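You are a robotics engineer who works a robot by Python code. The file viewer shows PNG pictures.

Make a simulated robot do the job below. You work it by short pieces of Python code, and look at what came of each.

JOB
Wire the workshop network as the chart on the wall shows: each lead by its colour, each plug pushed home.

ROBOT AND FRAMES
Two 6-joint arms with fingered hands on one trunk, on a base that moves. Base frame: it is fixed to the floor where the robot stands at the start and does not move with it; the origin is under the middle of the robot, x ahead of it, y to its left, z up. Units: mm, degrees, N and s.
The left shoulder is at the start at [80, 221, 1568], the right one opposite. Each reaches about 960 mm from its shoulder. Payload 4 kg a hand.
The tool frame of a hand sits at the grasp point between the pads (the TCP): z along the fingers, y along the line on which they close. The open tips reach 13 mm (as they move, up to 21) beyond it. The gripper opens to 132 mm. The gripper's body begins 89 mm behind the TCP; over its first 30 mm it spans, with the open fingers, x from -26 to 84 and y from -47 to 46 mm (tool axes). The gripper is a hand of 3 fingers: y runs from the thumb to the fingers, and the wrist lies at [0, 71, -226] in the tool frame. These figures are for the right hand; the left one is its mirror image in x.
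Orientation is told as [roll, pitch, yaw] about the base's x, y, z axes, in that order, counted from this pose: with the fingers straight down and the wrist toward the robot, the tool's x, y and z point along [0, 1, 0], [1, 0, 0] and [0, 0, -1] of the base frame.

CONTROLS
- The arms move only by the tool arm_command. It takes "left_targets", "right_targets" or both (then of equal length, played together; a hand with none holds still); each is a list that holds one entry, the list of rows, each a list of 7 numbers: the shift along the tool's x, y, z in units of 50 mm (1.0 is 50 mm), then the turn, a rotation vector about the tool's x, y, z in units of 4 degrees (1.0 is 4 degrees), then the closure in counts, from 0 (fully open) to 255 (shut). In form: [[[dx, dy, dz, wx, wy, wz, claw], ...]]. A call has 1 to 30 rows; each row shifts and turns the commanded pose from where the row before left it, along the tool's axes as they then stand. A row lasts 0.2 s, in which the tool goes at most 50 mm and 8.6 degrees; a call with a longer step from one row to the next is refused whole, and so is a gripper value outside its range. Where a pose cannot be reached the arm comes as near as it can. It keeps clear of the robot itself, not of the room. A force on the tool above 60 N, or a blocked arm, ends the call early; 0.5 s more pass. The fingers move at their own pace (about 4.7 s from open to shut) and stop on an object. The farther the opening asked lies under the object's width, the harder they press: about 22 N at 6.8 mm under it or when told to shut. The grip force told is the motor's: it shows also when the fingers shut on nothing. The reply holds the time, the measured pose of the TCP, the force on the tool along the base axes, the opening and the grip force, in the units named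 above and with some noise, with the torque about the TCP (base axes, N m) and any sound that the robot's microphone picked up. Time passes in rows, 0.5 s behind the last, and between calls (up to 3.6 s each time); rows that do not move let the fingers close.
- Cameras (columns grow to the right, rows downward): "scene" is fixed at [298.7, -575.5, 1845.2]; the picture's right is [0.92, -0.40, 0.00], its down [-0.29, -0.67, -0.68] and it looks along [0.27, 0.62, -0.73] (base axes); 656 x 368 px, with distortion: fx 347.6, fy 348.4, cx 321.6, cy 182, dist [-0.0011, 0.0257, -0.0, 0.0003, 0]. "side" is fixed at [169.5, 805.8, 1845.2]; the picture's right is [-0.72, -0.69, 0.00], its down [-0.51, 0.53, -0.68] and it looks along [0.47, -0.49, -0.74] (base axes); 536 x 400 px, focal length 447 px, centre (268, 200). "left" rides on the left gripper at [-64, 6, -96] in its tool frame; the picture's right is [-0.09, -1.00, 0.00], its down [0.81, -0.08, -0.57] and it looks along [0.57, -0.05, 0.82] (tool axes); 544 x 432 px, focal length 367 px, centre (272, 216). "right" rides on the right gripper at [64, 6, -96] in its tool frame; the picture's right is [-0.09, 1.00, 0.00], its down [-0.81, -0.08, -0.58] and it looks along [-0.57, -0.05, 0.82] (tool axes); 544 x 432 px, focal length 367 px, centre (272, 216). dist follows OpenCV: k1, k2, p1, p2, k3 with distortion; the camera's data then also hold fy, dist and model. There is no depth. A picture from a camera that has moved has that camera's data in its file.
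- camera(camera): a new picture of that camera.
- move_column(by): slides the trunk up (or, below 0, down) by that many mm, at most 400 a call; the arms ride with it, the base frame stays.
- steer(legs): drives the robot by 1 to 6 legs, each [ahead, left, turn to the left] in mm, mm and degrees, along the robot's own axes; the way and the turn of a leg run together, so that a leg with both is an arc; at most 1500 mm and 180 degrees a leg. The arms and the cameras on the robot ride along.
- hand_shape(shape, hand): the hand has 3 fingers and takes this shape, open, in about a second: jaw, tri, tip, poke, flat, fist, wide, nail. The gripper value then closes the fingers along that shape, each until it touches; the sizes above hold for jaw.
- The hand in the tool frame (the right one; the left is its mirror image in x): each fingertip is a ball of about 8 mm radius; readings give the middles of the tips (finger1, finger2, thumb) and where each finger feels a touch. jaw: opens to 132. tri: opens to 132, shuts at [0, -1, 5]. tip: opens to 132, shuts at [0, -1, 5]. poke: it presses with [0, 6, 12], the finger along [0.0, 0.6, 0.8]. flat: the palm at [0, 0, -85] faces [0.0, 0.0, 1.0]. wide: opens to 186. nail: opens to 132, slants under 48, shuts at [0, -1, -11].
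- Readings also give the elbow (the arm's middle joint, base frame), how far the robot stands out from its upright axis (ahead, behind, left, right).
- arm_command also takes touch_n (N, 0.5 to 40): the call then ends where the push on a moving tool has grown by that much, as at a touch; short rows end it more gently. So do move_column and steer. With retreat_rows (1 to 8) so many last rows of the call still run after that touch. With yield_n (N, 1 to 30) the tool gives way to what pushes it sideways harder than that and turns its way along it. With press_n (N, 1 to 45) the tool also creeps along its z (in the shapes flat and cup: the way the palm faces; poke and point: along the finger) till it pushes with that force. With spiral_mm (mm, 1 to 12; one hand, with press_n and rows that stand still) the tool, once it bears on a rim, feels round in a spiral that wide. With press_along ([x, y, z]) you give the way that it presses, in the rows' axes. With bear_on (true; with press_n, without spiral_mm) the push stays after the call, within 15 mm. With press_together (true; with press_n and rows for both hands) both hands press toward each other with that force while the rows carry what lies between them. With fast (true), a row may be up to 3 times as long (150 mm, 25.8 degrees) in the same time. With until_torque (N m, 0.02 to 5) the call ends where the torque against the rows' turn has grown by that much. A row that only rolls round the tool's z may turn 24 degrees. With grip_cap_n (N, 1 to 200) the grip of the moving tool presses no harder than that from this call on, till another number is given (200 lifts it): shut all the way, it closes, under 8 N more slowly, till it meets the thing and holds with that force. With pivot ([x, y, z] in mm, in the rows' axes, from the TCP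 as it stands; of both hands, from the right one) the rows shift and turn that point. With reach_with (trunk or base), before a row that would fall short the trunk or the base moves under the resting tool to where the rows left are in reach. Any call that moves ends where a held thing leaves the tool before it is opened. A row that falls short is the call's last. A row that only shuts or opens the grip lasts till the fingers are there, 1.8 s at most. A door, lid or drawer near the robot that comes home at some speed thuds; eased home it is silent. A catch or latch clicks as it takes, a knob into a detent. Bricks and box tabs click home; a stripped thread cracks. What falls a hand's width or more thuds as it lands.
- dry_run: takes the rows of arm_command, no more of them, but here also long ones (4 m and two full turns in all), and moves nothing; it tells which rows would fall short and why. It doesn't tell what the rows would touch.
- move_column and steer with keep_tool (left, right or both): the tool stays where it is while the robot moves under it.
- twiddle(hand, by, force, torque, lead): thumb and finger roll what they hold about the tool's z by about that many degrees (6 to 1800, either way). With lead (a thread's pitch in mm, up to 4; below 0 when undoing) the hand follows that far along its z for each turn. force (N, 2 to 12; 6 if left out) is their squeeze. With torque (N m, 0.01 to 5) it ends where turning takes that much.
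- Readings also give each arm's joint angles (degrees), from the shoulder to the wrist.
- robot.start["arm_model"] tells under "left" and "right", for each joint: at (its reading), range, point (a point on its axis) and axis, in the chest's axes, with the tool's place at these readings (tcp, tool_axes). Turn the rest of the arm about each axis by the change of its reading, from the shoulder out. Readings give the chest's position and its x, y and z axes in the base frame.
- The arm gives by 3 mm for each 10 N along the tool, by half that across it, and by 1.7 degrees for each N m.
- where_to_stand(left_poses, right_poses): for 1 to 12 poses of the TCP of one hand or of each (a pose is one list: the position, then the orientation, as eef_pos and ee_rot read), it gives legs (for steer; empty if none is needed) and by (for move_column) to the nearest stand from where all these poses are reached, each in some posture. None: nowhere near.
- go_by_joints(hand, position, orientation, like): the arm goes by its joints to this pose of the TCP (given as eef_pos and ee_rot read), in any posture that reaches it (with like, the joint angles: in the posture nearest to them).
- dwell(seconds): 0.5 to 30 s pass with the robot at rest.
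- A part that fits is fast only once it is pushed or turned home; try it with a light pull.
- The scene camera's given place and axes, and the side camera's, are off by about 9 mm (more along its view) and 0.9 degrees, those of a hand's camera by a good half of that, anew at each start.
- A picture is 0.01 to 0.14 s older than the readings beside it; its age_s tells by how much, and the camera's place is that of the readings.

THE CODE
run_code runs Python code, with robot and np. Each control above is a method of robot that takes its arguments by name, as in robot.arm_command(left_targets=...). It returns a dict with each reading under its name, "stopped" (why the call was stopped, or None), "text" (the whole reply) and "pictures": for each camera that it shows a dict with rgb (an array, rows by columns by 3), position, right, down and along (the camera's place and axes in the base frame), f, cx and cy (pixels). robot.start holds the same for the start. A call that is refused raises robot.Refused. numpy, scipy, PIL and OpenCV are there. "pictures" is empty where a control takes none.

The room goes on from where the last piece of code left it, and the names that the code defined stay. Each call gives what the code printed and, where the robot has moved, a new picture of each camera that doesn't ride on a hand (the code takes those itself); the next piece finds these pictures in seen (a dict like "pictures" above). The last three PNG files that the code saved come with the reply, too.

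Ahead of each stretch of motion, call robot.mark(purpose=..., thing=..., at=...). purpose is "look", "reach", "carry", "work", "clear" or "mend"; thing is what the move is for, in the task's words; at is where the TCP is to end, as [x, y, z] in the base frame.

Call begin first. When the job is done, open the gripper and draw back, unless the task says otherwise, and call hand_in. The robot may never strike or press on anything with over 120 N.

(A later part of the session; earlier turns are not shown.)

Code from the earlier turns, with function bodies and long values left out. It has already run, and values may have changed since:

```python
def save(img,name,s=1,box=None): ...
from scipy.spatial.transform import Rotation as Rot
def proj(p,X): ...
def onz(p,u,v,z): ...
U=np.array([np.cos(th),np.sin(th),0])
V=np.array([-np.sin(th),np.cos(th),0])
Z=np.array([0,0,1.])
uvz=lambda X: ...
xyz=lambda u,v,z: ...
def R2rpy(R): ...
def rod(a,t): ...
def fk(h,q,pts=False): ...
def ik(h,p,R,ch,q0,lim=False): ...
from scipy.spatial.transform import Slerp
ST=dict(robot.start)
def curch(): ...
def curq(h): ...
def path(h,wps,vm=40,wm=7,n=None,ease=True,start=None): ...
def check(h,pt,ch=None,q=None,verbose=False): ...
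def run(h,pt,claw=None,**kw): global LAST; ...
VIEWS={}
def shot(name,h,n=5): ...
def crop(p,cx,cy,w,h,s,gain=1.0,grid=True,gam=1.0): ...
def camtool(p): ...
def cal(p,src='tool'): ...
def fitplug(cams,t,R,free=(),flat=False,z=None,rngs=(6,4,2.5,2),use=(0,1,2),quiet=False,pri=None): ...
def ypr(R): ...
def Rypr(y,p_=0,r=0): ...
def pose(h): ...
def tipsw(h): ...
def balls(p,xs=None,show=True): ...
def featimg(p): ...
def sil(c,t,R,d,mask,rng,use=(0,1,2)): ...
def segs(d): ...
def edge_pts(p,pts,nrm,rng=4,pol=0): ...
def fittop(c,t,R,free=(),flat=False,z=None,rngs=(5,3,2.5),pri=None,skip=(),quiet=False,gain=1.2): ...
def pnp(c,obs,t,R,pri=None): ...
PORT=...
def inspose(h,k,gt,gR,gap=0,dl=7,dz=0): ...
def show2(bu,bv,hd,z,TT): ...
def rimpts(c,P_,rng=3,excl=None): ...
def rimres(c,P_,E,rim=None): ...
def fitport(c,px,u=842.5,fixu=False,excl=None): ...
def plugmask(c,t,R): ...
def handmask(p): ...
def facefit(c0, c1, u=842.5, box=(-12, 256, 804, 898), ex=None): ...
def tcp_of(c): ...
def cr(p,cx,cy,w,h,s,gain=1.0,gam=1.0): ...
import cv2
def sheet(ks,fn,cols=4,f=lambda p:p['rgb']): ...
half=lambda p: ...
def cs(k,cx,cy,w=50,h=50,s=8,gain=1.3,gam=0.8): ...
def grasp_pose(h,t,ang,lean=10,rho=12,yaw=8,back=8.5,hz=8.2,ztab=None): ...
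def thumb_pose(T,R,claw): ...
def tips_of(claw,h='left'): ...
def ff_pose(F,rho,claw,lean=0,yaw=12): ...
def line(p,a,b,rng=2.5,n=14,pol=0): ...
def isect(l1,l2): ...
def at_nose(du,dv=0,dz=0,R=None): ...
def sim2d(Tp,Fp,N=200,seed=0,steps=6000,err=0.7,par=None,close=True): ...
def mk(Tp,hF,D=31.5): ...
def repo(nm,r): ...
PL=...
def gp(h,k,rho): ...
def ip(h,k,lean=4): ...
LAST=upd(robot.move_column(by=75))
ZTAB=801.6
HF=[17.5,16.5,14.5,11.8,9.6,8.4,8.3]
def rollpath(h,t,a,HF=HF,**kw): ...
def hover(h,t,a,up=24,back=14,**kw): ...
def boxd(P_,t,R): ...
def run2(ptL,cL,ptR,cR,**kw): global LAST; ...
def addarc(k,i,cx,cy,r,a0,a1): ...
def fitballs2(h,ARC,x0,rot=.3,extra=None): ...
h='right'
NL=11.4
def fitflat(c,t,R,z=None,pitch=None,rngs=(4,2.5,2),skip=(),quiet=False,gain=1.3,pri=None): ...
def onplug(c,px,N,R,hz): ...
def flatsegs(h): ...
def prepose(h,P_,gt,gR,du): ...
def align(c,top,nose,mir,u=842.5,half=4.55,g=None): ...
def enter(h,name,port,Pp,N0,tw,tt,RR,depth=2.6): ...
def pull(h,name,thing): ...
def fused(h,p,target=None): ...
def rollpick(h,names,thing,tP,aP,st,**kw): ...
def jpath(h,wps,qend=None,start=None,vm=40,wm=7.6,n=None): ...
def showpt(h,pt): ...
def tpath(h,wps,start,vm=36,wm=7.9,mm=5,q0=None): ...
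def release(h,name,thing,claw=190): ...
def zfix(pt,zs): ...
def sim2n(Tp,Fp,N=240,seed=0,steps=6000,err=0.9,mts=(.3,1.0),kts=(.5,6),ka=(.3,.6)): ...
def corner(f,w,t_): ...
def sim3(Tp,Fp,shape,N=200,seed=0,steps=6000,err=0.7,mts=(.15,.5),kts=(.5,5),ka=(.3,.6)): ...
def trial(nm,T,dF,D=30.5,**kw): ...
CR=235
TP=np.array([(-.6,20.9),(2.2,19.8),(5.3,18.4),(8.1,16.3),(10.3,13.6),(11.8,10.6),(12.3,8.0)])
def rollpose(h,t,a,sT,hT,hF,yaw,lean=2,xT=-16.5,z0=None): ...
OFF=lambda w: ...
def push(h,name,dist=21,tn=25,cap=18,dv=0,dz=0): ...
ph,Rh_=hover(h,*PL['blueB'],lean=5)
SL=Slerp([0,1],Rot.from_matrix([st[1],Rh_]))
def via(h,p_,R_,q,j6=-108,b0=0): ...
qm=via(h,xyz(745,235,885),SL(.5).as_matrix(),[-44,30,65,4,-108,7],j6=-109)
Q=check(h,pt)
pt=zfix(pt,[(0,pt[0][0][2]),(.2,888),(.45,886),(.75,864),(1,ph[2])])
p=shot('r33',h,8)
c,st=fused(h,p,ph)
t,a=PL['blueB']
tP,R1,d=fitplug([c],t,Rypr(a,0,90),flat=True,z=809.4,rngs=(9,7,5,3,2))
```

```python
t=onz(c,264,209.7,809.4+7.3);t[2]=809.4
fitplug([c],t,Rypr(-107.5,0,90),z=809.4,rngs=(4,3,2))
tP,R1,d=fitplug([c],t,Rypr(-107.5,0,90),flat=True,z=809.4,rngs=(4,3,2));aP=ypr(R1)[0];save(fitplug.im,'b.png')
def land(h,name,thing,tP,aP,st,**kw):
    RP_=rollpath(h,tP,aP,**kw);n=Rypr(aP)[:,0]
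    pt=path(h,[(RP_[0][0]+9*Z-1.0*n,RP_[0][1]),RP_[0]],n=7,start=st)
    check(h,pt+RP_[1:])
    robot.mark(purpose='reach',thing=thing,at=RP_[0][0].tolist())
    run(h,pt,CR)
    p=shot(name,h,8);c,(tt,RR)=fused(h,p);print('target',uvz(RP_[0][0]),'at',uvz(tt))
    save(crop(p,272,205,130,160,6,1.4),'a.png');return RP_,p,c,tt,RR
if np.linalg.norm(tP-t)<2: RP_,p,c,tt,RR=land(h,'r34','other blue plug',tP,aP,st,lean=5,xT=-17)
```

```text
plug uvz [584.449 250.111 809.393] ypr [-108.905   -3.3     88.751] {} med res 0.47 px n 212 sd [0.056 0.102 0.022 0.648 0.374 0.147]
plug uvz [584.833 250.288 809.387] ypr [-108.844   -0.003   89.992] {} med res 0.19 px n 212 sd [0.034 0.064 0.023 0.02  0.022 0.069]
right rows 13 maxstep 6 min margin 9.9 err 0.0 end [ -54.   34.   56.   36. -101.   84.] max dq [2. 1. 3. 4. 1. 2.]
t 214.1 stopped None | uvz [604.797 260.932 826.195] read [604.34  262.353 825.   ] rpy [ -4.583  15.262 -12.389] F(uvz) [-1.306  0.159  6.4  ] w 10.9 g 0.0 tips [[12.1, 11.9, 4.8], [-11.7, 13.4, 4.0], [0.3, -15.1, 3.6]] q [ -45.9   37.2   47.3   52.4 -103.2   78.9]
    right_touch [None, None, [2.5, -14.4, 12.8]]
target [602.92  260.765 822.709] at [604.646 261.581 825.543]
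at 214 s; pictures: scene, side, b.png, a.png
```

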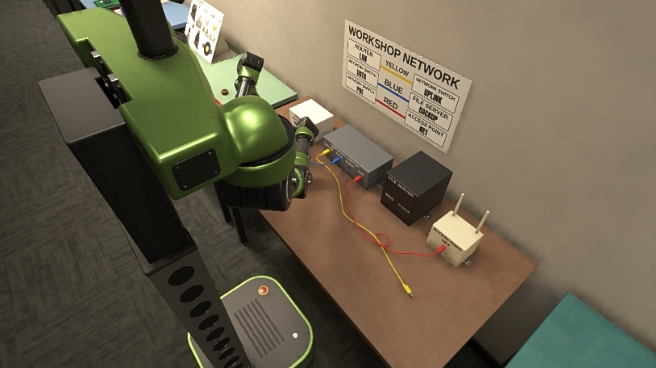

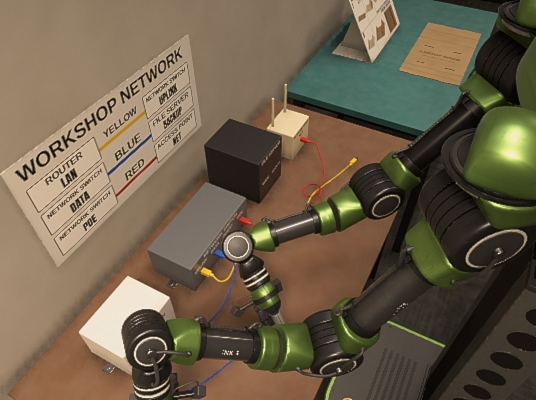

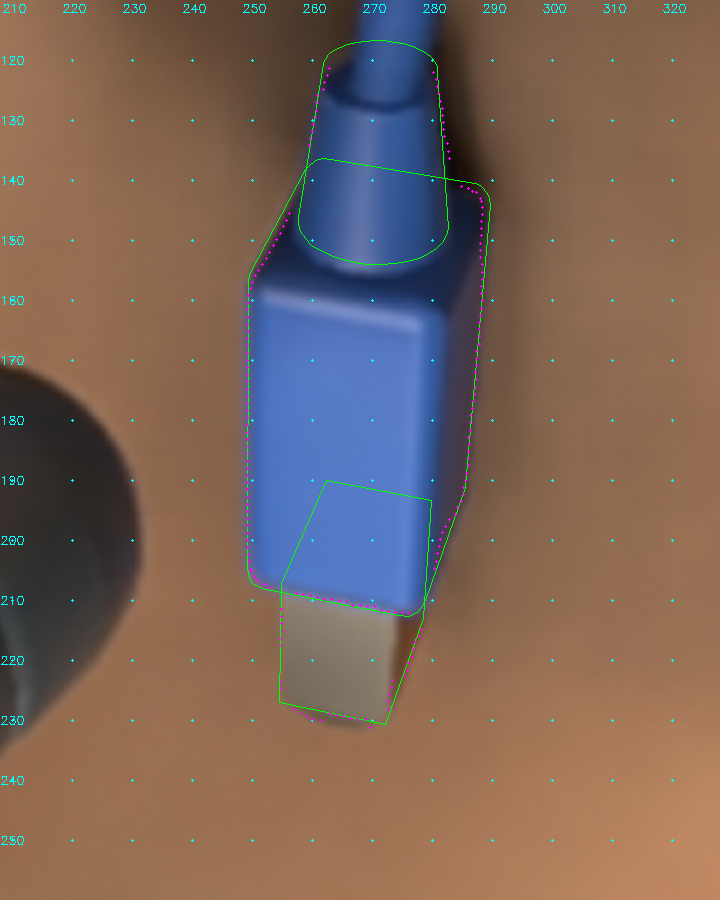

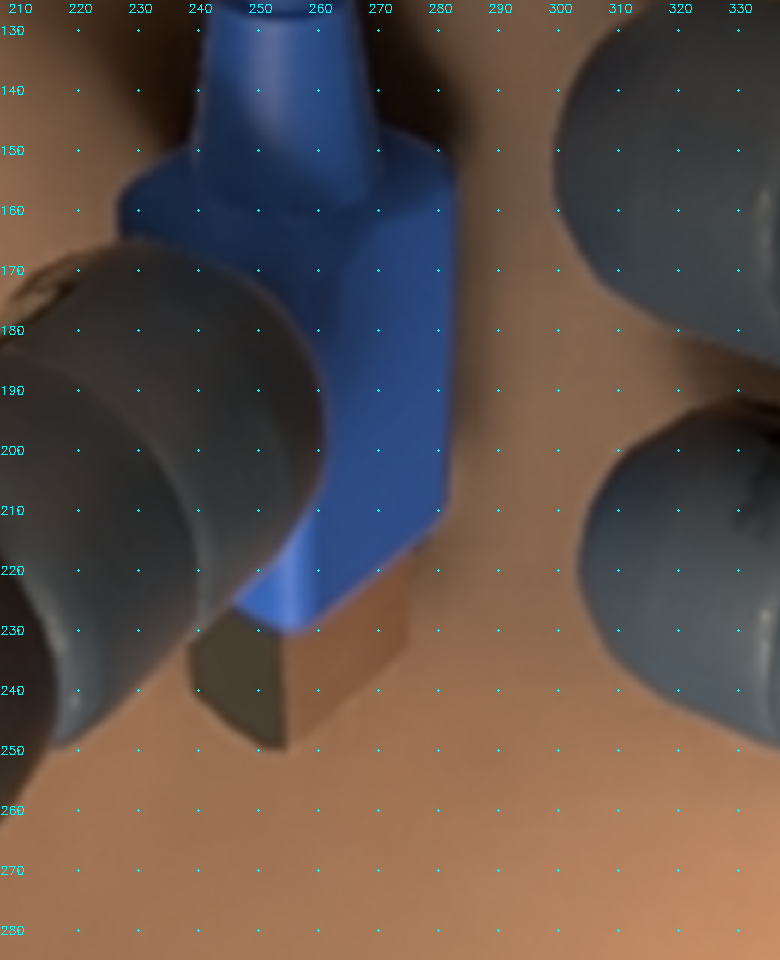

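```python
X=[corner(0,1,1),corner(0,-1,-1),corner(1,1,-1),corner(1,-1,-1),[NL,5.9,-3.95],[NL,-5.9,-3.95],[NL,5.9,3.95]]
px=[[227,157],[282.5,152],[256,230.5],[281.5,209.5],[254.7,250],[274.5,233],[238.5,240.5]]
t1,R1=pnp(c,list(zip(X,px)),tP,Rypr(aP,0,110),pri=lambda t,R:[(t[2]-809.3)/.4])
n=Rypr(aP)[:,0];s_=-np.cross(Z,n)
W=tt+balls(p)@RR.T-t1;print('s',W@s_,'h',W[:,2],'x',W@n,'plug moved',(t1-tP)@s_,(t1-tP)@n)
W=tt+RR@[2.5,-14.4,12.8]-t1;print('touch',W@s_,W[2],W@R1)
# texture check: did the table move in the pictures as the poses say?
def tv(c,C,hw=60,s=4,z=ZTAB):
    g=np.arange(-hw,hw,1/s);A,B=np.meshgrid(g,g);P_=C+A.ravel()[:,None]*s_*-1+B.ravel()[:,None]*n;P_[:,2]=z
    uv=proj(c,P_).reshape(*A.shape,2).astype(np.float32)-.5;return np.clip(cv2.remap(c['f32'],uv[...,0],uv[...,1],cv2.INTER_CUBIC)*1.4,0,255).astype(np.uint8)
a,b=tv(cal(VIEWS['r33']),tP-30*n,z=805),tv(c,tP-30*n,z=805)
save(np.hstack([a,b,a//2+b//2]),'a.png')
```

```text
pnp [579.885 251.094 809.198] [-108.763   -0.853  113.765] res [-0.508  0.403  0.94  -0.874 -0.37   0.287 -0.393  0.41   0.034 -0.072 -0.24   0.021  0.462  0.009 -0.256]
s [-23.467 -26.42    1.575] h [ 7.938  8.403 16.381] x [-35.179 -11.425 -20.528] plug moved 4.532450401937725 2.1416780526111703
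touch 2.9116881263477667 7.636791339175829 [-22.085   8.452  -0.574]
at 214 s; pictures: a.png
```

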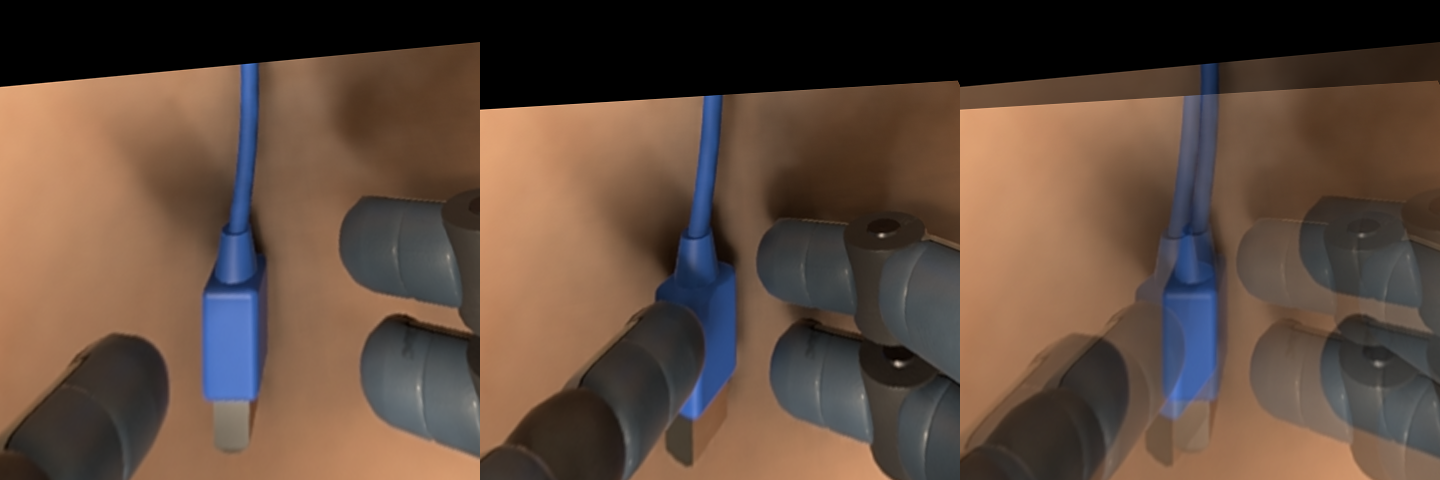

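```python
KW=dict(lean=5,xT=-17)
S1=[(-.6,20.9,9,6),(2.6,21,9.3,6.3),(5.8,20.1,9.5,6.8),(9,18.2,9,7.5)]
pt=[rollpose(h,tP,aP,a,b,b-d_,y,**KW) for a,b,d_,y in S1]
robot.mark(purpose='work',thing='other blue plug: roll it level and grip it',at=rollpose(h,tP,aP,15.5,8.6,7.8,10,**KW)[0].tolist())
run(h,pt,CR)
p=shot('r35',h,8);c,(tt,RR)=fused(h,p);print(uvz(pt[-1][0]),uvz(tt))
save(crop(p,275,200,130,160,6,1.4),'a.png')
```

```text
t 215.4 stopped None | uvz [596.637 267.407 822.015] read [596.328 266.371 821.7  ] rpy [ -4.821  15.132 -11.137] F(uvz) [-1.113  0.105  5.4  ] w 10.4 g 0.1 tips [[12.1, 11.9, 4.8], [-11.7, 13.4, 4.0], [0.3, -15.1, 3.6]] q [ -47.1   37.7   46.    52.1 -102.8   78.2]
    right_touch [None, None, [-0.2, -8.6, 7.9]]
[595.184 266.553 820.009] [596.483 266.889 821.858]
at 215 s; pictures: scene, side, a.png
```

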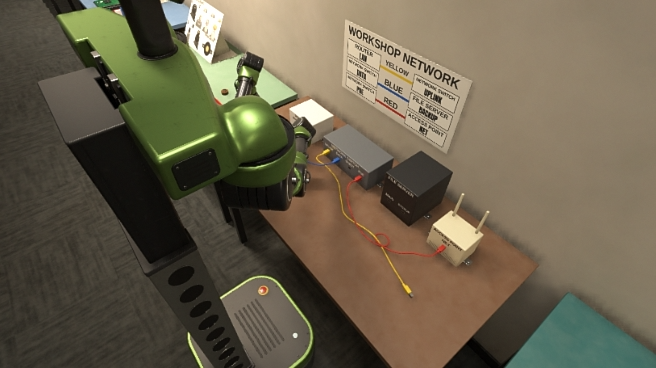

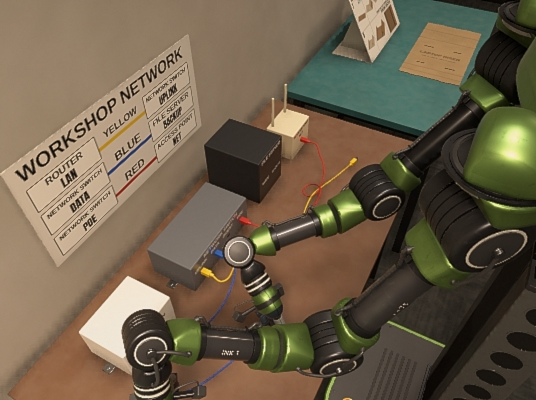

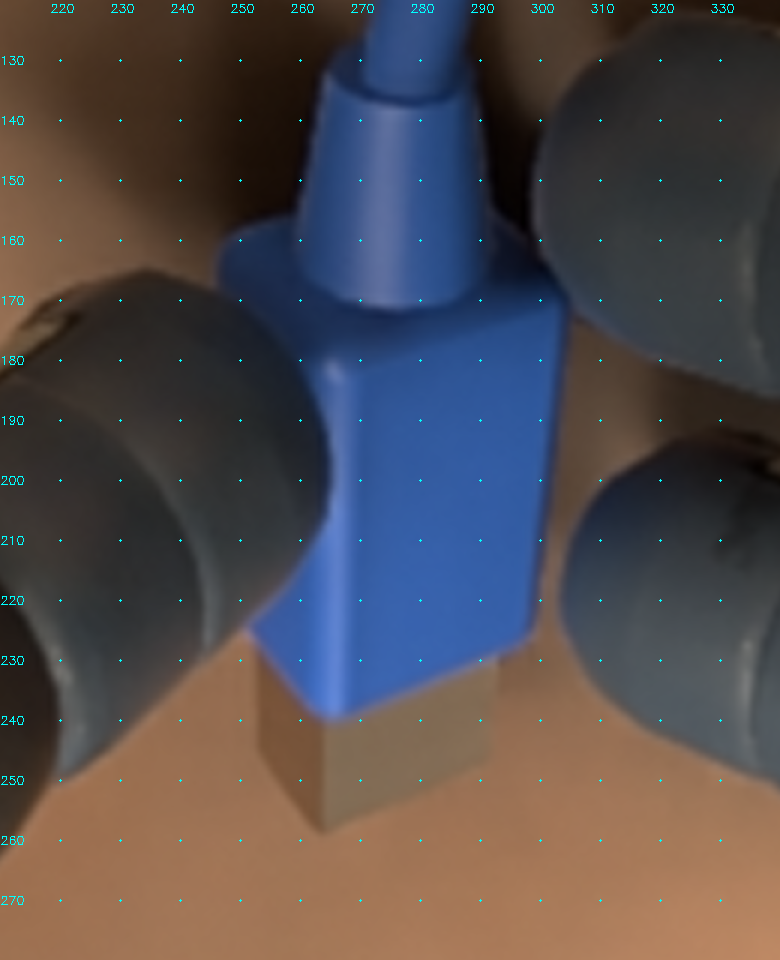

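```python
S2=[(9,18.2,9,7.5),(11.2,16,7.4,8.5),(12.8,13.4,5.2,9.5),(13.8,10.7,2.8,10),(14.1,8.8,.8,10)]
pt=[rollpose(h,tP,aP,a,b,b-d_,y,**KW) for a,b,d_,y in S2]
run(h,pt,CR);print(tipsw(h)[:,2]-ZTAB)
p=shot('r36',h,8);c,(tt,RR)=fused(h,p);print(uvz(pt[-1][0]),uvz(tt))
save(crop(p,275,205,130,160,6,1.4),'a.png')
```

```text
t 216.6 stopped None | uvz [590.694 270.903 816.49 ] read [590.241 273.172 816.5  ] rpy [-4.852 -2.275 -8.854] F(uvz) [-1.155  0.325  4.3  ] w 10.3 g 0.1 tips [[11.6, 14.4, 4.5], [-12.0, 14.5, 5.5], [-0.4, -14.0, 4.3]] q [ -54.    33.9   56.4   36.7 -100.8   84. ]
    right_touch [[12.6, 7.6, 8.2], [-9.7, 7.0, 4.7], [4.4, -12.9, 11.6]]
[10.001 11.004 10.087]
[590.573 270.339 815.023] [590.468 272.037 816.495]
at 217 s; pictures: scene, side, a.png
```

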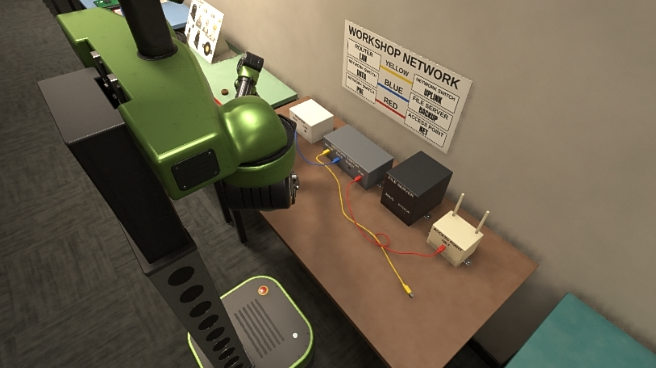

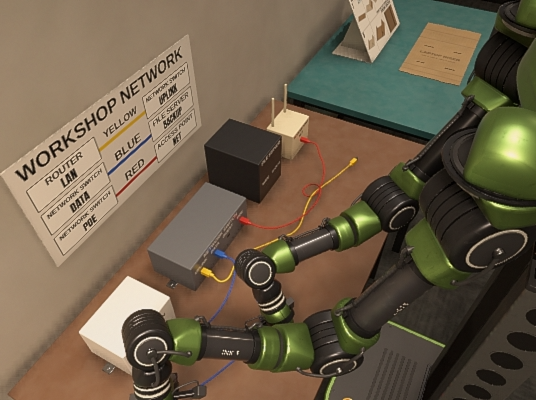

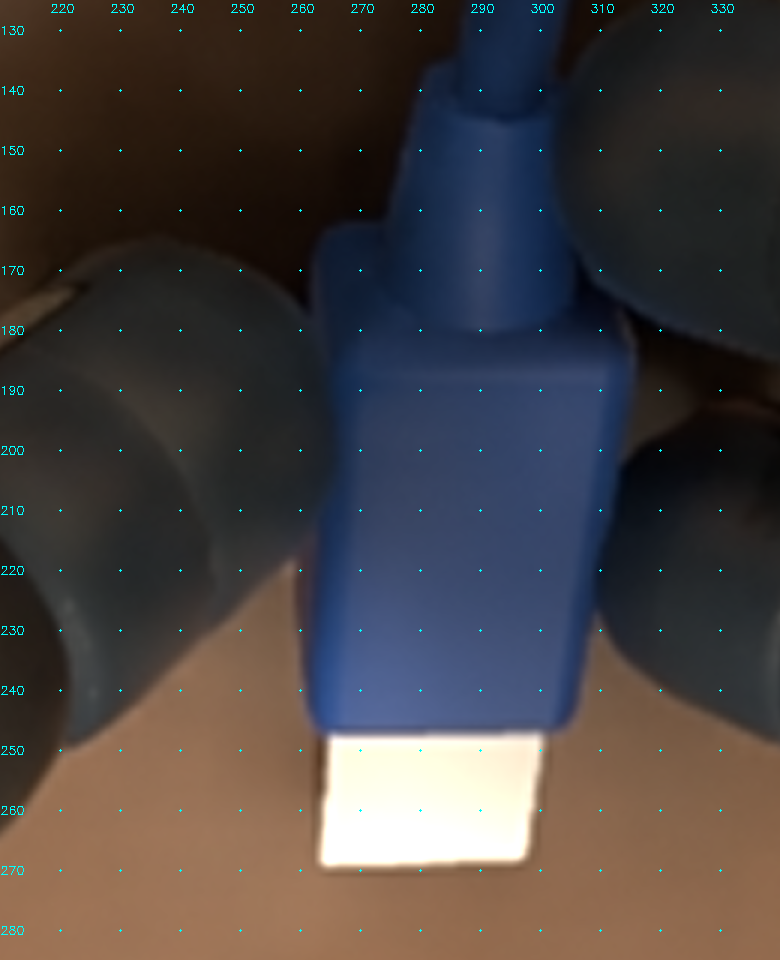

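```python
run(h,[(tt,RR),(tt+.6*Z,RR),(tt+1.5*Z,RR)],255,grip_cap_n=16)
p=shot('r37',h,8);c,(tt,RR)=fused(h,p)
t1=onz(c,285,249,807.8+5.85);t1[2]=807.8
t1,R1=fitflat(c,t1,Rypr(aP+3,0,-2),z=807.8,pitch=0,rngs=(6,4,3,2));fitflat(c,t1,R1);save(fitflat.im,'a.png')
y_,p_,r_=ypr(R1);gt,gR=RR.T@(t1-tt),RR.T@Rypr(y_-.5,p_/2,r_-2.5);print(gt,gR,(tipsw(h)-t1)@R1)
PORT['BACKUP']=xyz(841,-206.5,849.6)
def prepose(h,P_,gt,gR,du,pitch=0):
    Rp=Rypr(15.7,pitch);R=Rp@gR.T;return P_+du*U-NL*Rp[:,0]-R@gt,R
p1,R1_=prepose(h,PORT['BACKUP'],gt,gR,-7,-1.5)
print('palm corner ahead of body front',(R1_@(np.array([-26,-47,-87])-gt))@U)
SL=Slerp([0,1],Rot.from_matrix([RR,R1_]))
q1=via(h,tt+32*Z+16*U-24*V,SL(.10).as_matrix(),curq(h),j6=-109)
qm=via(h,xyz(672,120,876),SL(.46).as_matrix(),[-38,15,95,5,-108,5],j6=-109)
q2=via(h,xyz(728,-70,880),SL(.80).as_matrix(),[-20,10,105,-20,-108,-55],j6=-109)
q3=via(h,p1-30*U+22*V+7*Z,SL(.97).as_matrix(),[-6,17,95,-30,-100,-95],j6=-109)
pt=jpath(h,[q1,qm,q2,q3,(p1,R1_)],start=(tt,RR),wm=7.8,vm=34)
check(h,pt);showpt(h,pt);print(np.round([uvz(a+b@(gt+13.4*gR[:,0])) for a,b in pt[-5:]]))
```

```text
t 217.4 stopped None | uvz [592.143 269.938 815.604] read [591.499 271.364 814.8  ] rpy [-4.945 -2.345 -8.956] F(uvz) [-0.427  0.328  0.7  ] w 11.8 g 16.0 tips [[11.6, 12.0, 4.7], [-12.0, 14.5, 5.5], [0.8, -11.6, 3.4]] q [ -54.    33.8   56.5   36.5 -100.8   84.2]
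    right_touch [[11.7, 7.4, 6.2], [-10.7, 8.7, 4.0], [-0.5, -5.4, 4.0]]
plug uvz [580.682 250.906 808.101] ypr [-105.972   -2.827   -4.893] res 0.18 sd [0.06  0.225 0.21  0.312 0.673 0.137]
plug uvz [580.905 251.332 808.552] ypr [-106.032   -2.736   -4.56 ] res 0.12 sd [0.082 0.458 0.431 0.454 0.684 0.149]
[-21.903  -2.176   8.939] [[-0.99  -0.118 -0.078]
 [-0.13   0.977  0.171]
 [ 0.056  0.18  -0.982]] [[-34.62   10.149   4.912]
 [-11.476  15.422   5.561]
 [-21.115 -12.015   3.61 ]]
palm corner ahead of body front 2.2627066290838047
tilt 11 [ -52.   26.   76.   34. -109.   71.]
tilt 37 [ -43.    3.  109.    4. -109.   13.]
tilt 22 [ -25.   -1.  115.  -29. -109.  -52.]
tilt 0 [  -7.   11.  101.  -32. -105.  -95.]
right rows 24 maxstep 33 min margin 6.0 err 0.0 end [ -4.  14.  95. -30. -99. -99.] max dq [ 4.  4.  8.  6.  3. 11.]
[592. 271. 815.] [-5. -2. -9.] low -1.0
[594. 268. 821.] [-3. -3. -7.] low 5.0
[599. 260. 833.] [ 0. -4. -3.] low 17.0
[606. 248. 846.] [ 5. -6.  2.] low 28.0
[615. 239. 851.] [ 10. -10.   5.] low 31.0
[624. 226. 854.] [ 14. -14.   9.] low 32.0
[632. 209. 857.] [ 16. -20.  12.] low 33.0
[640. 190. 860.] [ 17. -26.  17.] low 33.0
[648. 171. 864.] [ 16. -31.  22.] low 35.0
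[656. 151. 868.] [ 14. -36.  29.] low 37.0
[664. 132. 873.] [  9. -40.  37.] low 40.0
[675. 115. 877.] [  4. -43.  46.] low 44.0
[689.  94. 881.] [ -4. -44.  56.] low 47.0
[702.  68. 883.] [-12. -42.  66.] low 50.0
[714.  39. 885.] [-19. -39.  75.] low 53.0
[723.   8. 886.] [-24. -34.  82.] low 56.0
[729. -24. 886.] [-26. -29.  87.] low 57.0
[730. -56. 883.] [-25. -23.  92.] low 57.0
[727. -81. 877.] [-22. -19.  96.] low 54.0
[ 733. -105.  872.] [-18. -15. 100.] low 50.0
[ 743. -131.  868.] [-13. -13. 104.] low 47.0
[ 757. -161.  865.] [ -9. -11. 108.] low 45.0
[ 772. -190.  863.] [ -6.  -9. 110.] low 43.0
[ 790. -203.  859.] [ -6. -10. 112.] low 39.0
[ 800. -209.  856.] [ -6. -10. 114.] low 37.0
[[ 780. -136.  866.]
 [ 793. -163.  861.]
 [ 808. -190.  856.]
 [ 826. -202.  852.]
 [ 836. -207.  850.]]
at 217 s; pictures: scene, side, a.png
```

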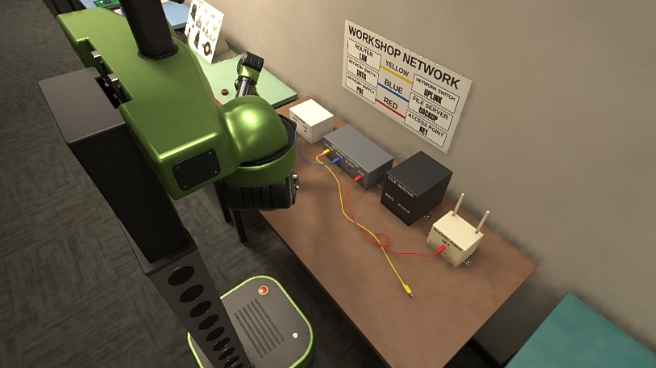

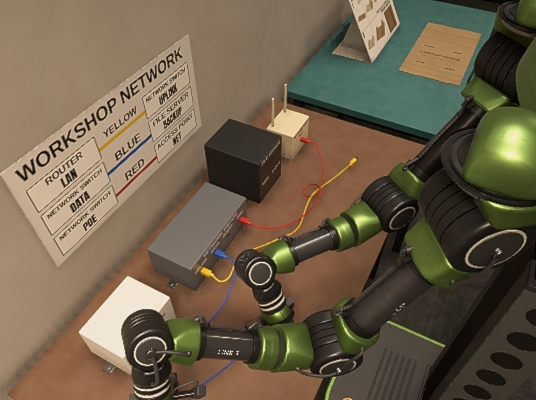

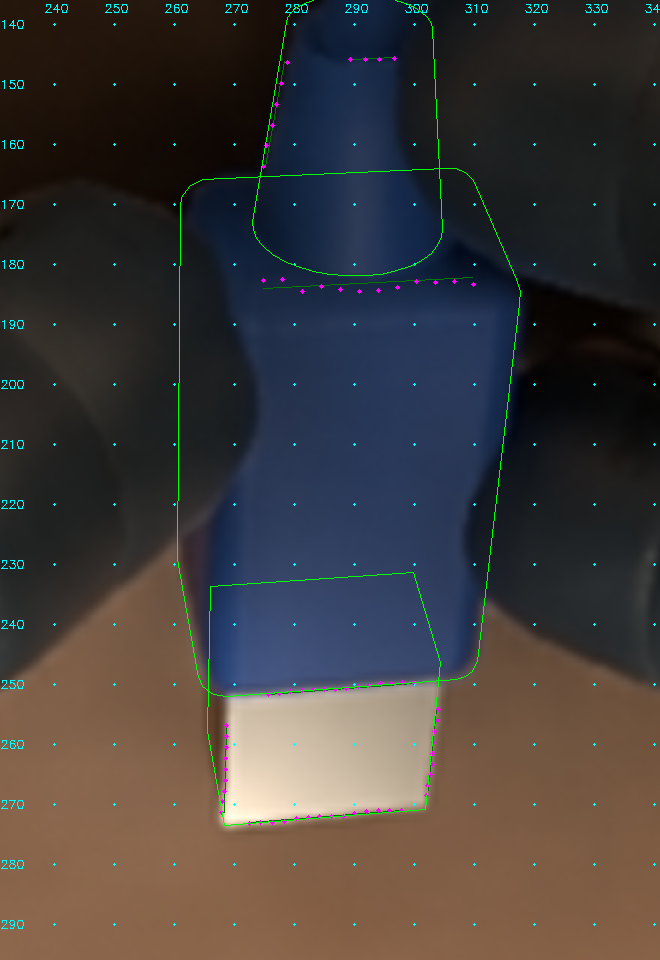

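```python
e=pt[-1];pt=pt[:-1]+[(pt[-2][0]*.25+e[0]*.75-.5*U,e[1]),(e[0]-.7*U,e[1])]
robot.mark(purpose='carry',thing='blue plug to file server BACKUP',at=pt[-1][0].tolist())
run(h,pt,255)
p=shot('r38',h,10);c,(tt,RR)=fused(h,p,pt[-1][0])
t1,R1=fitflat(c,tt+RR@gt,RR@gR);print(RR.T@(t1-tt),RR.T@R1)
save(crop(p,272,216,544,432,1.6,1.5,grid=False),'a.png');save(crop(p,282,277,80,64,13,2.5,gam=.6),'b.png')
```

```text
t 222.8 stopped None | uvz [ 800.625 -209.352  858.029] read [ 801.598 -207.348  858.1  ] rpy [ -5.9    -9.587 113.621] F(uvz) [-0.355 -0.523  0.2  ] w 11.6 g 16.2 tips [[11.6, 12.0, 4.7], [-12.0, 14.5, 5.5], [0.8, -11.6, 3.4]] q [ -3.7  13.7  95.5 -30.3 -99.7 -99.4]
    right_touch [[11.1, 6.7, 5.9], [-10.6, 7.7, 3.8], [-1.2, -5.9, 4.0]]
plug uvz [ 821.13  -206.742  853.09 ] ypr [15.535 -3.394  0.809] res 0.11 sd [0.528 0.305 0.538 0.662 0.394 0.144]
[-19.862  -1.923   6.416] [[-0.991 -0.124 -0.041]
 [-0.129  0.979  0.161]
 [ 0.02   0.165 -0.986]]
at 223 s; pictures: scene, side, a.png, b.png
```

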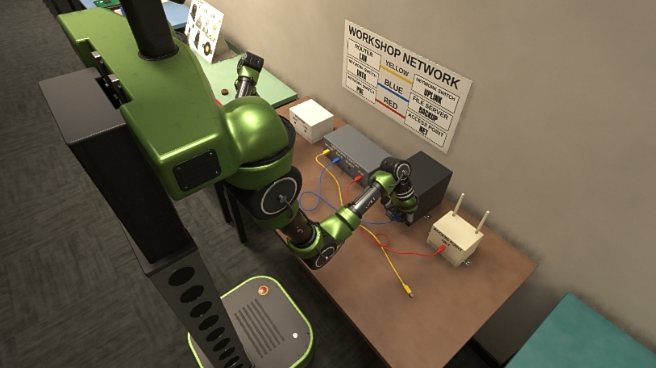

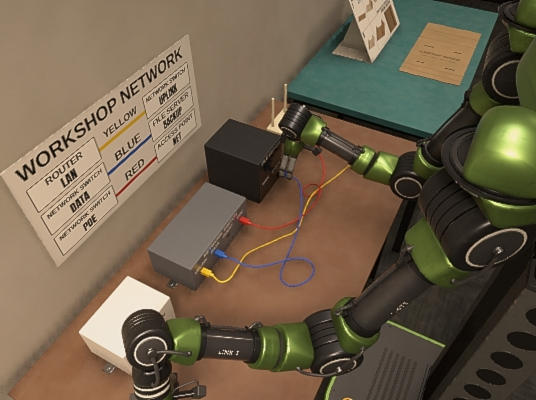

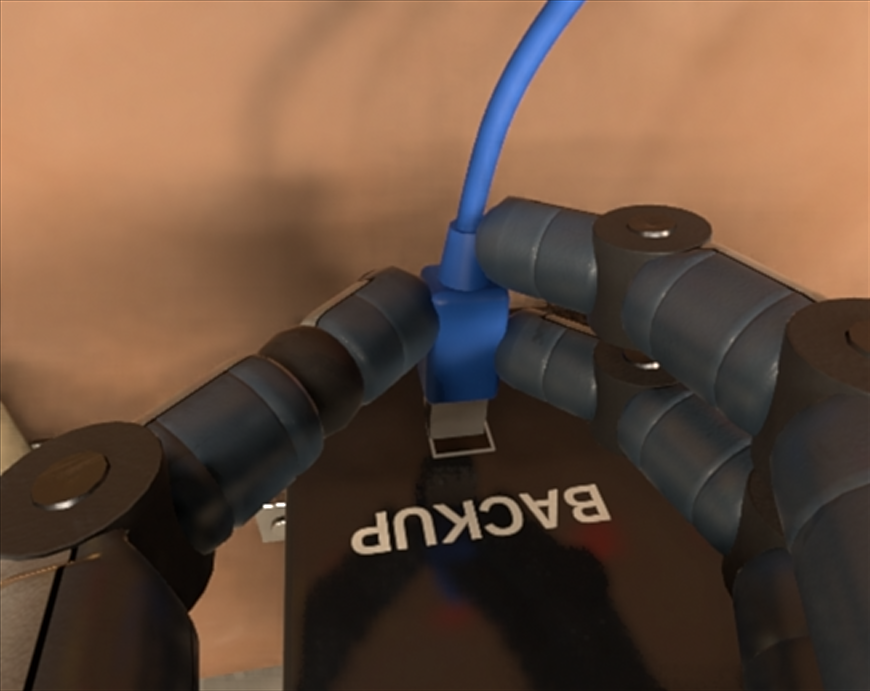

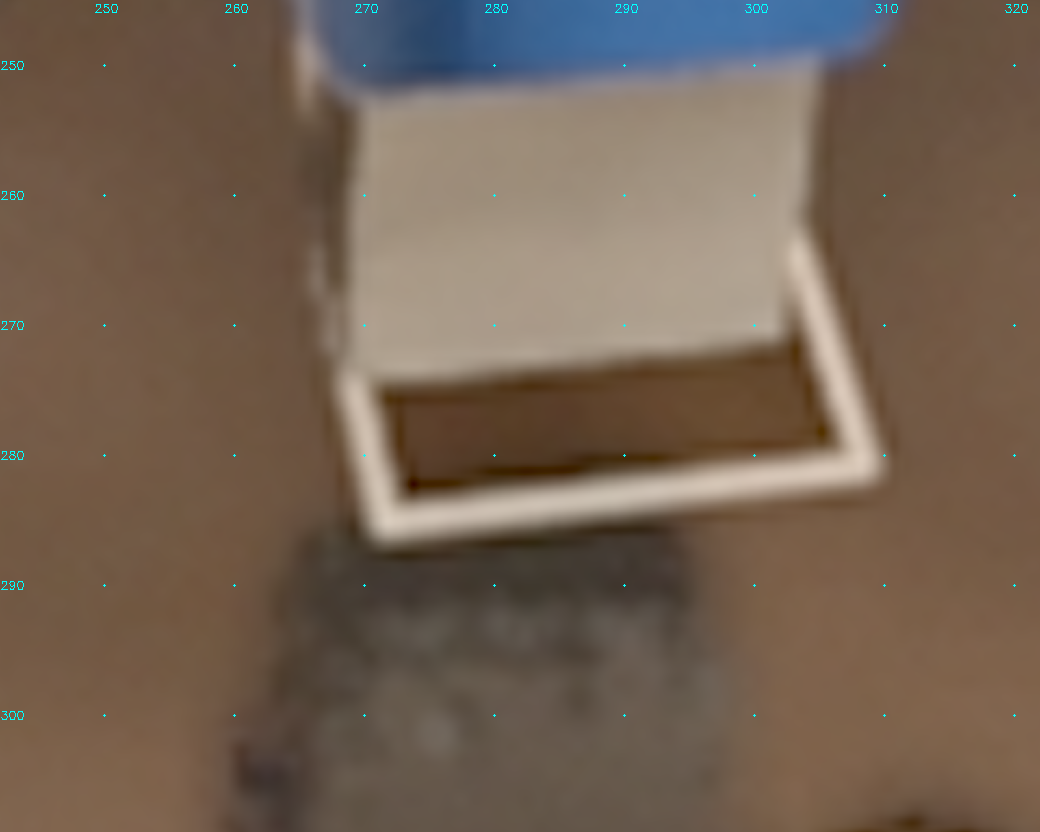

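```python
Pf=fitport(c,(287,273.3),u=840,excl=plugmask(c,t1,R1))
top=[proj(c,Pf+k*6.5*V+4.55*Z)-[0,.3] for k in(-1,1)];print(top,line(p,(275,283.4),(303,280),1.2))
nf=line(p,(273,274.5),(300,271.6),2);nr_=line(p,(305,252),(302.5,270),1.5,pol=0);nl_=line(p,(269.3,255),(268.6,269),2)
nose=[isect(nf,nl_),isect(nf,nr_)];print(nose)
p7=VIEWS['r37'];print(isect(line(p7,(271,273.3),(299,271.2),2),line(p7,(304.2,252),(302.3,268),2)),isect(line(p7,(271,273.3),(299,271.2),2),line(p7,(268.8,255),(268.3,270),2)))
Pp,N0,tw,tw0=align(c,top,nose,(280,283.3),u=uvz(Pf)[0]+.3)
off=uvz(N0-Pp);print(RR.T@(N0-tt))
```

```text
port [ 840.41  -204.224  850.795] px [287.484 272.794]  [12, 0, 4, 4] res 0.04
[array([272.49 , 284.022]), array([307.501, 279.905])] (array([289.034, 281.984]), array([ 0.993, -0.116]))
[array([268.5  , 274.846]), array([302.911, 271.124])]
[301.901 270.544] [268.114 273.739]
port [ 840.71  -204.118  850.416] w 13.05 tilt -0.0 | g 7.48 nose w 12.15 twist 0.4 off [-7.481 -2.495  2.534]
[-31.812  -3.464   7.532]
at 223 s; pictures: none, as the robot has not moved
```

```python
gn=enter(h,'r39','blue plug into file server BACKUP',Pp,N0,tw-tw0,tt,RR)
save(crop(VIEWS['r39'],283,262,80,64,13,2.5,gam=.6),'b.png')
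```

```text
t 224.3 stopped None | uvz [ 808.569 -206.194  855.413] read [ 809.5   -205.103  854.8  ] rpy [ -6.238  -9.281 113.78 ] F(uvz) [-0.716  0.409 -0.8  ] w 11.6 g 16.1 tips [[11.6, 12.0, 4.7], [-12.0, 14.5, 5.5], [0.8, -11.6, 3.4]] q [ -4.1  14.6  93.7 -30.6 -98.9 -98.5]
    right_touch [[10.2, 7.2, 6.7], [-11.2, 8.0, 3.5], [-1.0, -5.8, 3.4]]
nose edge [ 0.368 -0.258  0.46 ]
at 224 s; pictures: scene, side, b.png
```

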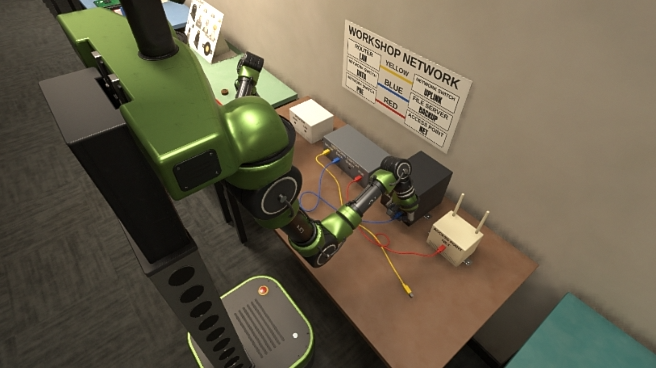

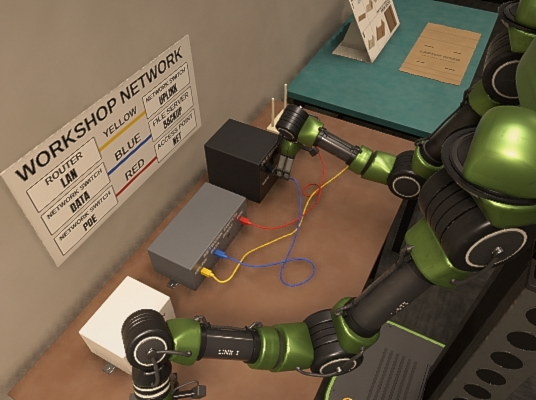

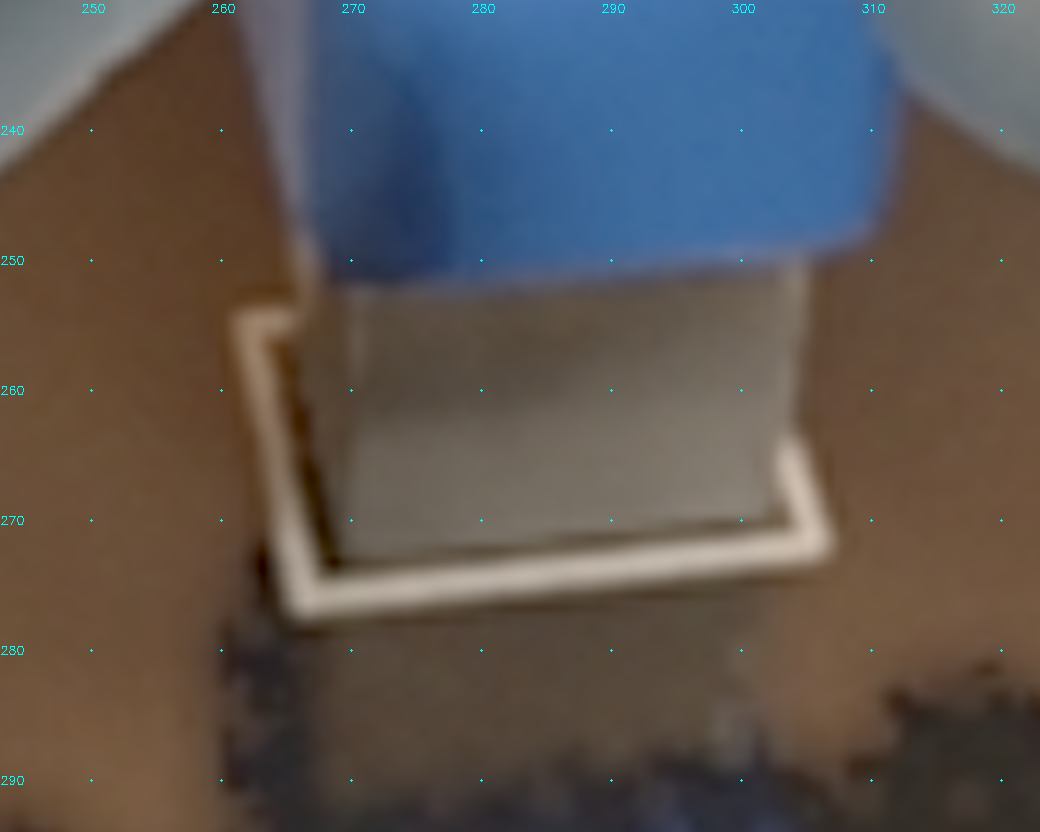

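```python
p0,R0=pose(h);piv=gn-9*gR[:,0]
pt=[]
for x in np.linspace(0,21,11):
    R_=rod(V,np.radians(-3*np.clip((x-5)/11,0,1)))@R0;pt.append((p0+R0@piv+x*U-R_@piv,R_))
print(R2rpy(pt[-1][1]),(pt[-1][1]@(np.array([-26,-47,-87])-(gn-NL*gR[:,0])))@U)
run(h,pt,255,touch_n=25,grip_cap_n=18);print(ST[h+'_wrist_torque'])
p=shot('r40',h,8);t2,R2=camtool(p);print('nose edge',uvz(t2+R2@gn-Pp));save(crop(p,278,235,130,130,7,2.2,gam=.7),'a.png')
if 'snap' in str(LAST.get('heard','')): pull(h,'r41','blue plug in BACKUP')
```

```text
[ -9.244  -8.847 114.253] -0.8176456013653486
t 226.6 stopped None | uvz [ 820.724 -207.078  853.892] read [ 820.471 -204.136  854.6  ] rpy [ -8.099  -8.98  113.923] F(uvz) [-25.847  -1.045   4.4  ] w 13.0 g 18.0 tips [[11.4, 12.2, 4.1], [-12.0, 14.5, 5.5], [0.0, -11.3, 2.1]] q [ -4.   15.8  91.3 -30.5 -96.4 -97.1]
    right_touch [[10.7, 7.9, 4.2], [-11.4, 9.0, 3.8], [-0.5, -5.2, 3.2]]
    heard snap
[-0.03, 0.13, 0.05]
nose edge [12.658 -1.231 -0.003]
t 227.4 stopped None | uvz [ 819.207 -207.063  854.664] read [ 819.142 -204.801  854.2  ] rpy [ -9.061  -8.854 113.822] F(uvz) [ 3.812 -1.591  2.7  ] w 13.2 g 18.3 tips [[11.8, 12.5, 3.6], [-12.0, 14.5, 5.5], [0.0, -11.3, 2.1]] q [ -4.1  14.3  93.9 -30.7 -96.4 -96.8]
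    right_touch [[11.4, 6.8, 5.5], [-10.2, 8.8, 3.9], [-1.8, -5.2, 2.6]]
at 227 s; pictures: scene, side, a.png, b.png
```

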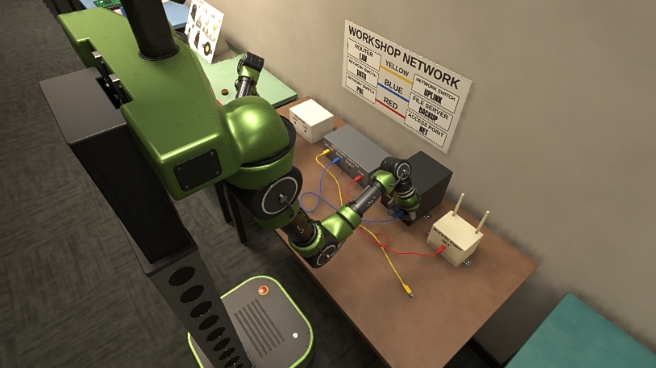

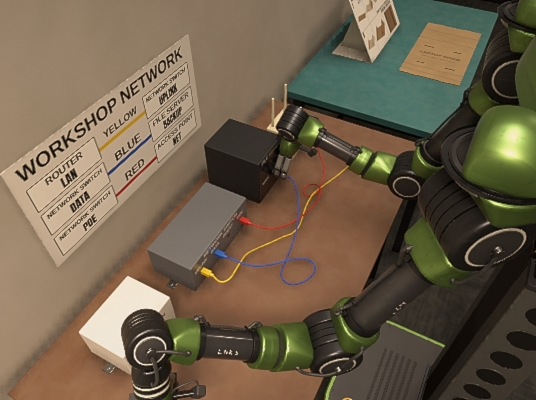

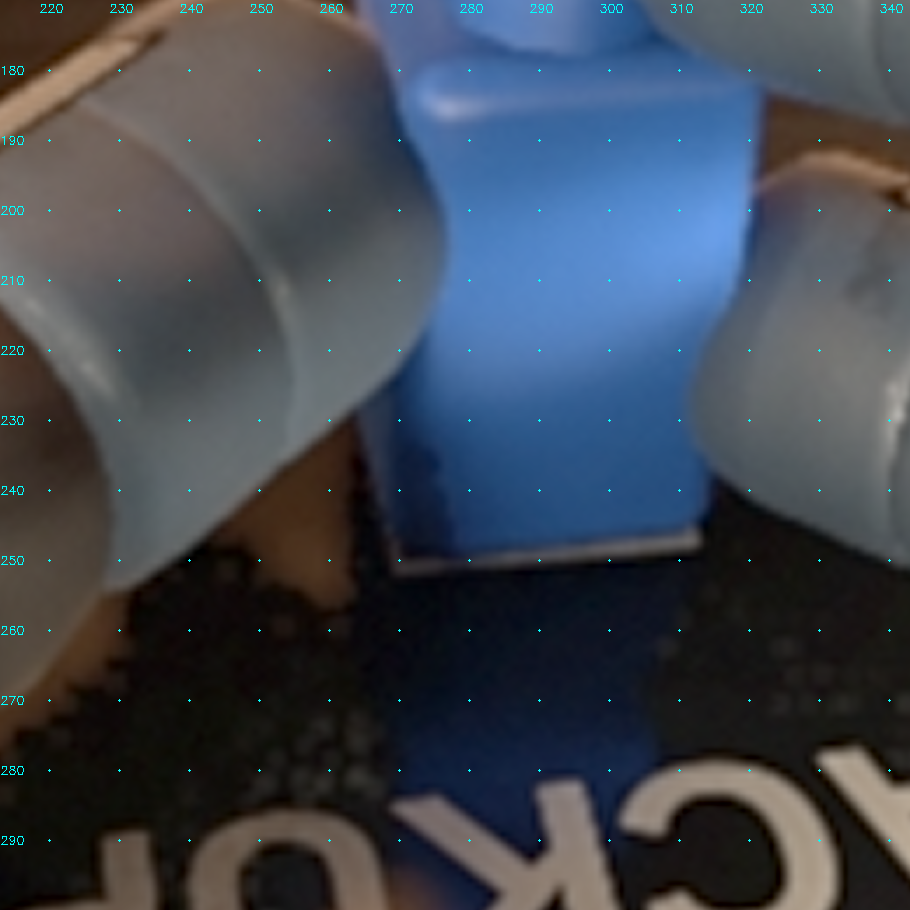

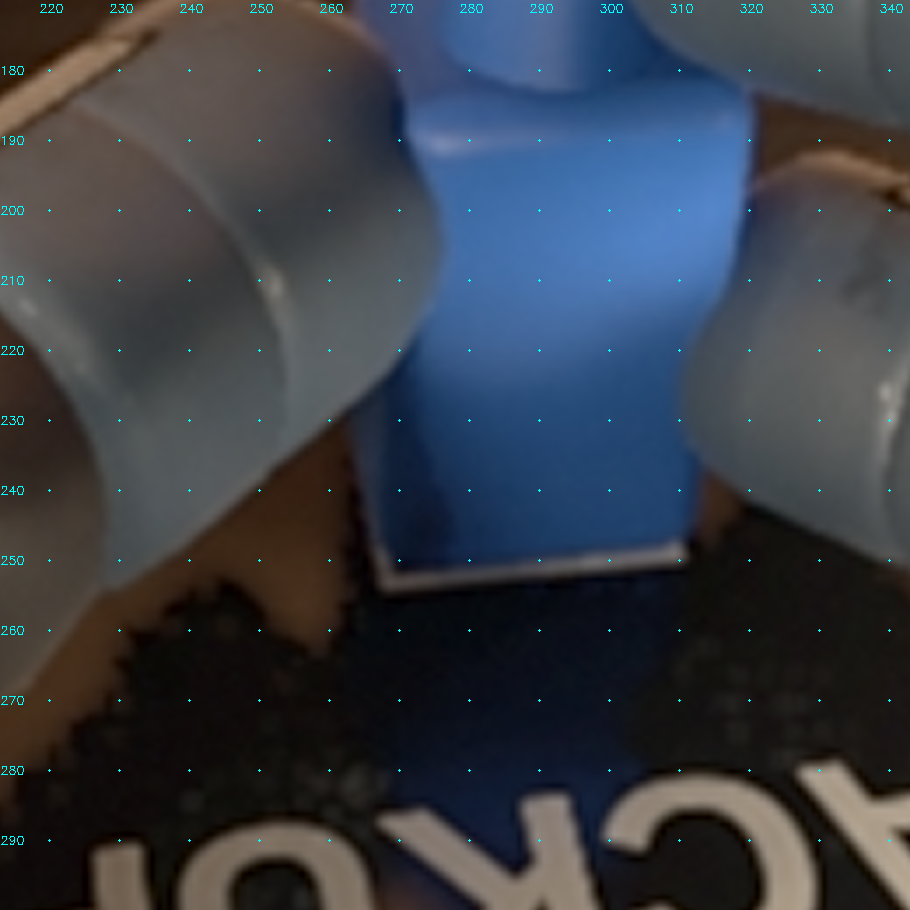

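```python
p0,R0=pose(h);p0=p0-1.7*U-1*Z
robot.mark(purpose='clear',thing='blue plug in BACKUP',at=(p0-1*U+3*Z).tolist())
run(h,[(p0,R0),(p0+.5*U+1*Z,R0),(p0-1*U+3*Z,R0)],195)
p=shot('r42',h,10)
save(np.hstack([crop(VIEWS[k],cx,cy,70,90,7,2.5,gam=.6) for k,cx,cy in(('r42',288,250),('r32',276,235),('r20',276,235))]),'a.png')
```

```text
t 228.4 stopped None | uvz [ 815.443 -205.362  857.397] read [ 815.167 -203.788  856.8  ] rpy [ -8.927  -8.975 113.999] F(uvz) [ 0.909 -0.463 -0.3  ] w 31.6 g 0.0 tips [[12.7, 23.8, 4.3], [-11.7, 23.6, 4.7], [-0.5, -26.5, 4.0]] q [ -4.3  13.9  94.7 -30.8 -96.9 -97. ]
at 228 s; pictures: scene, side, a.png
```

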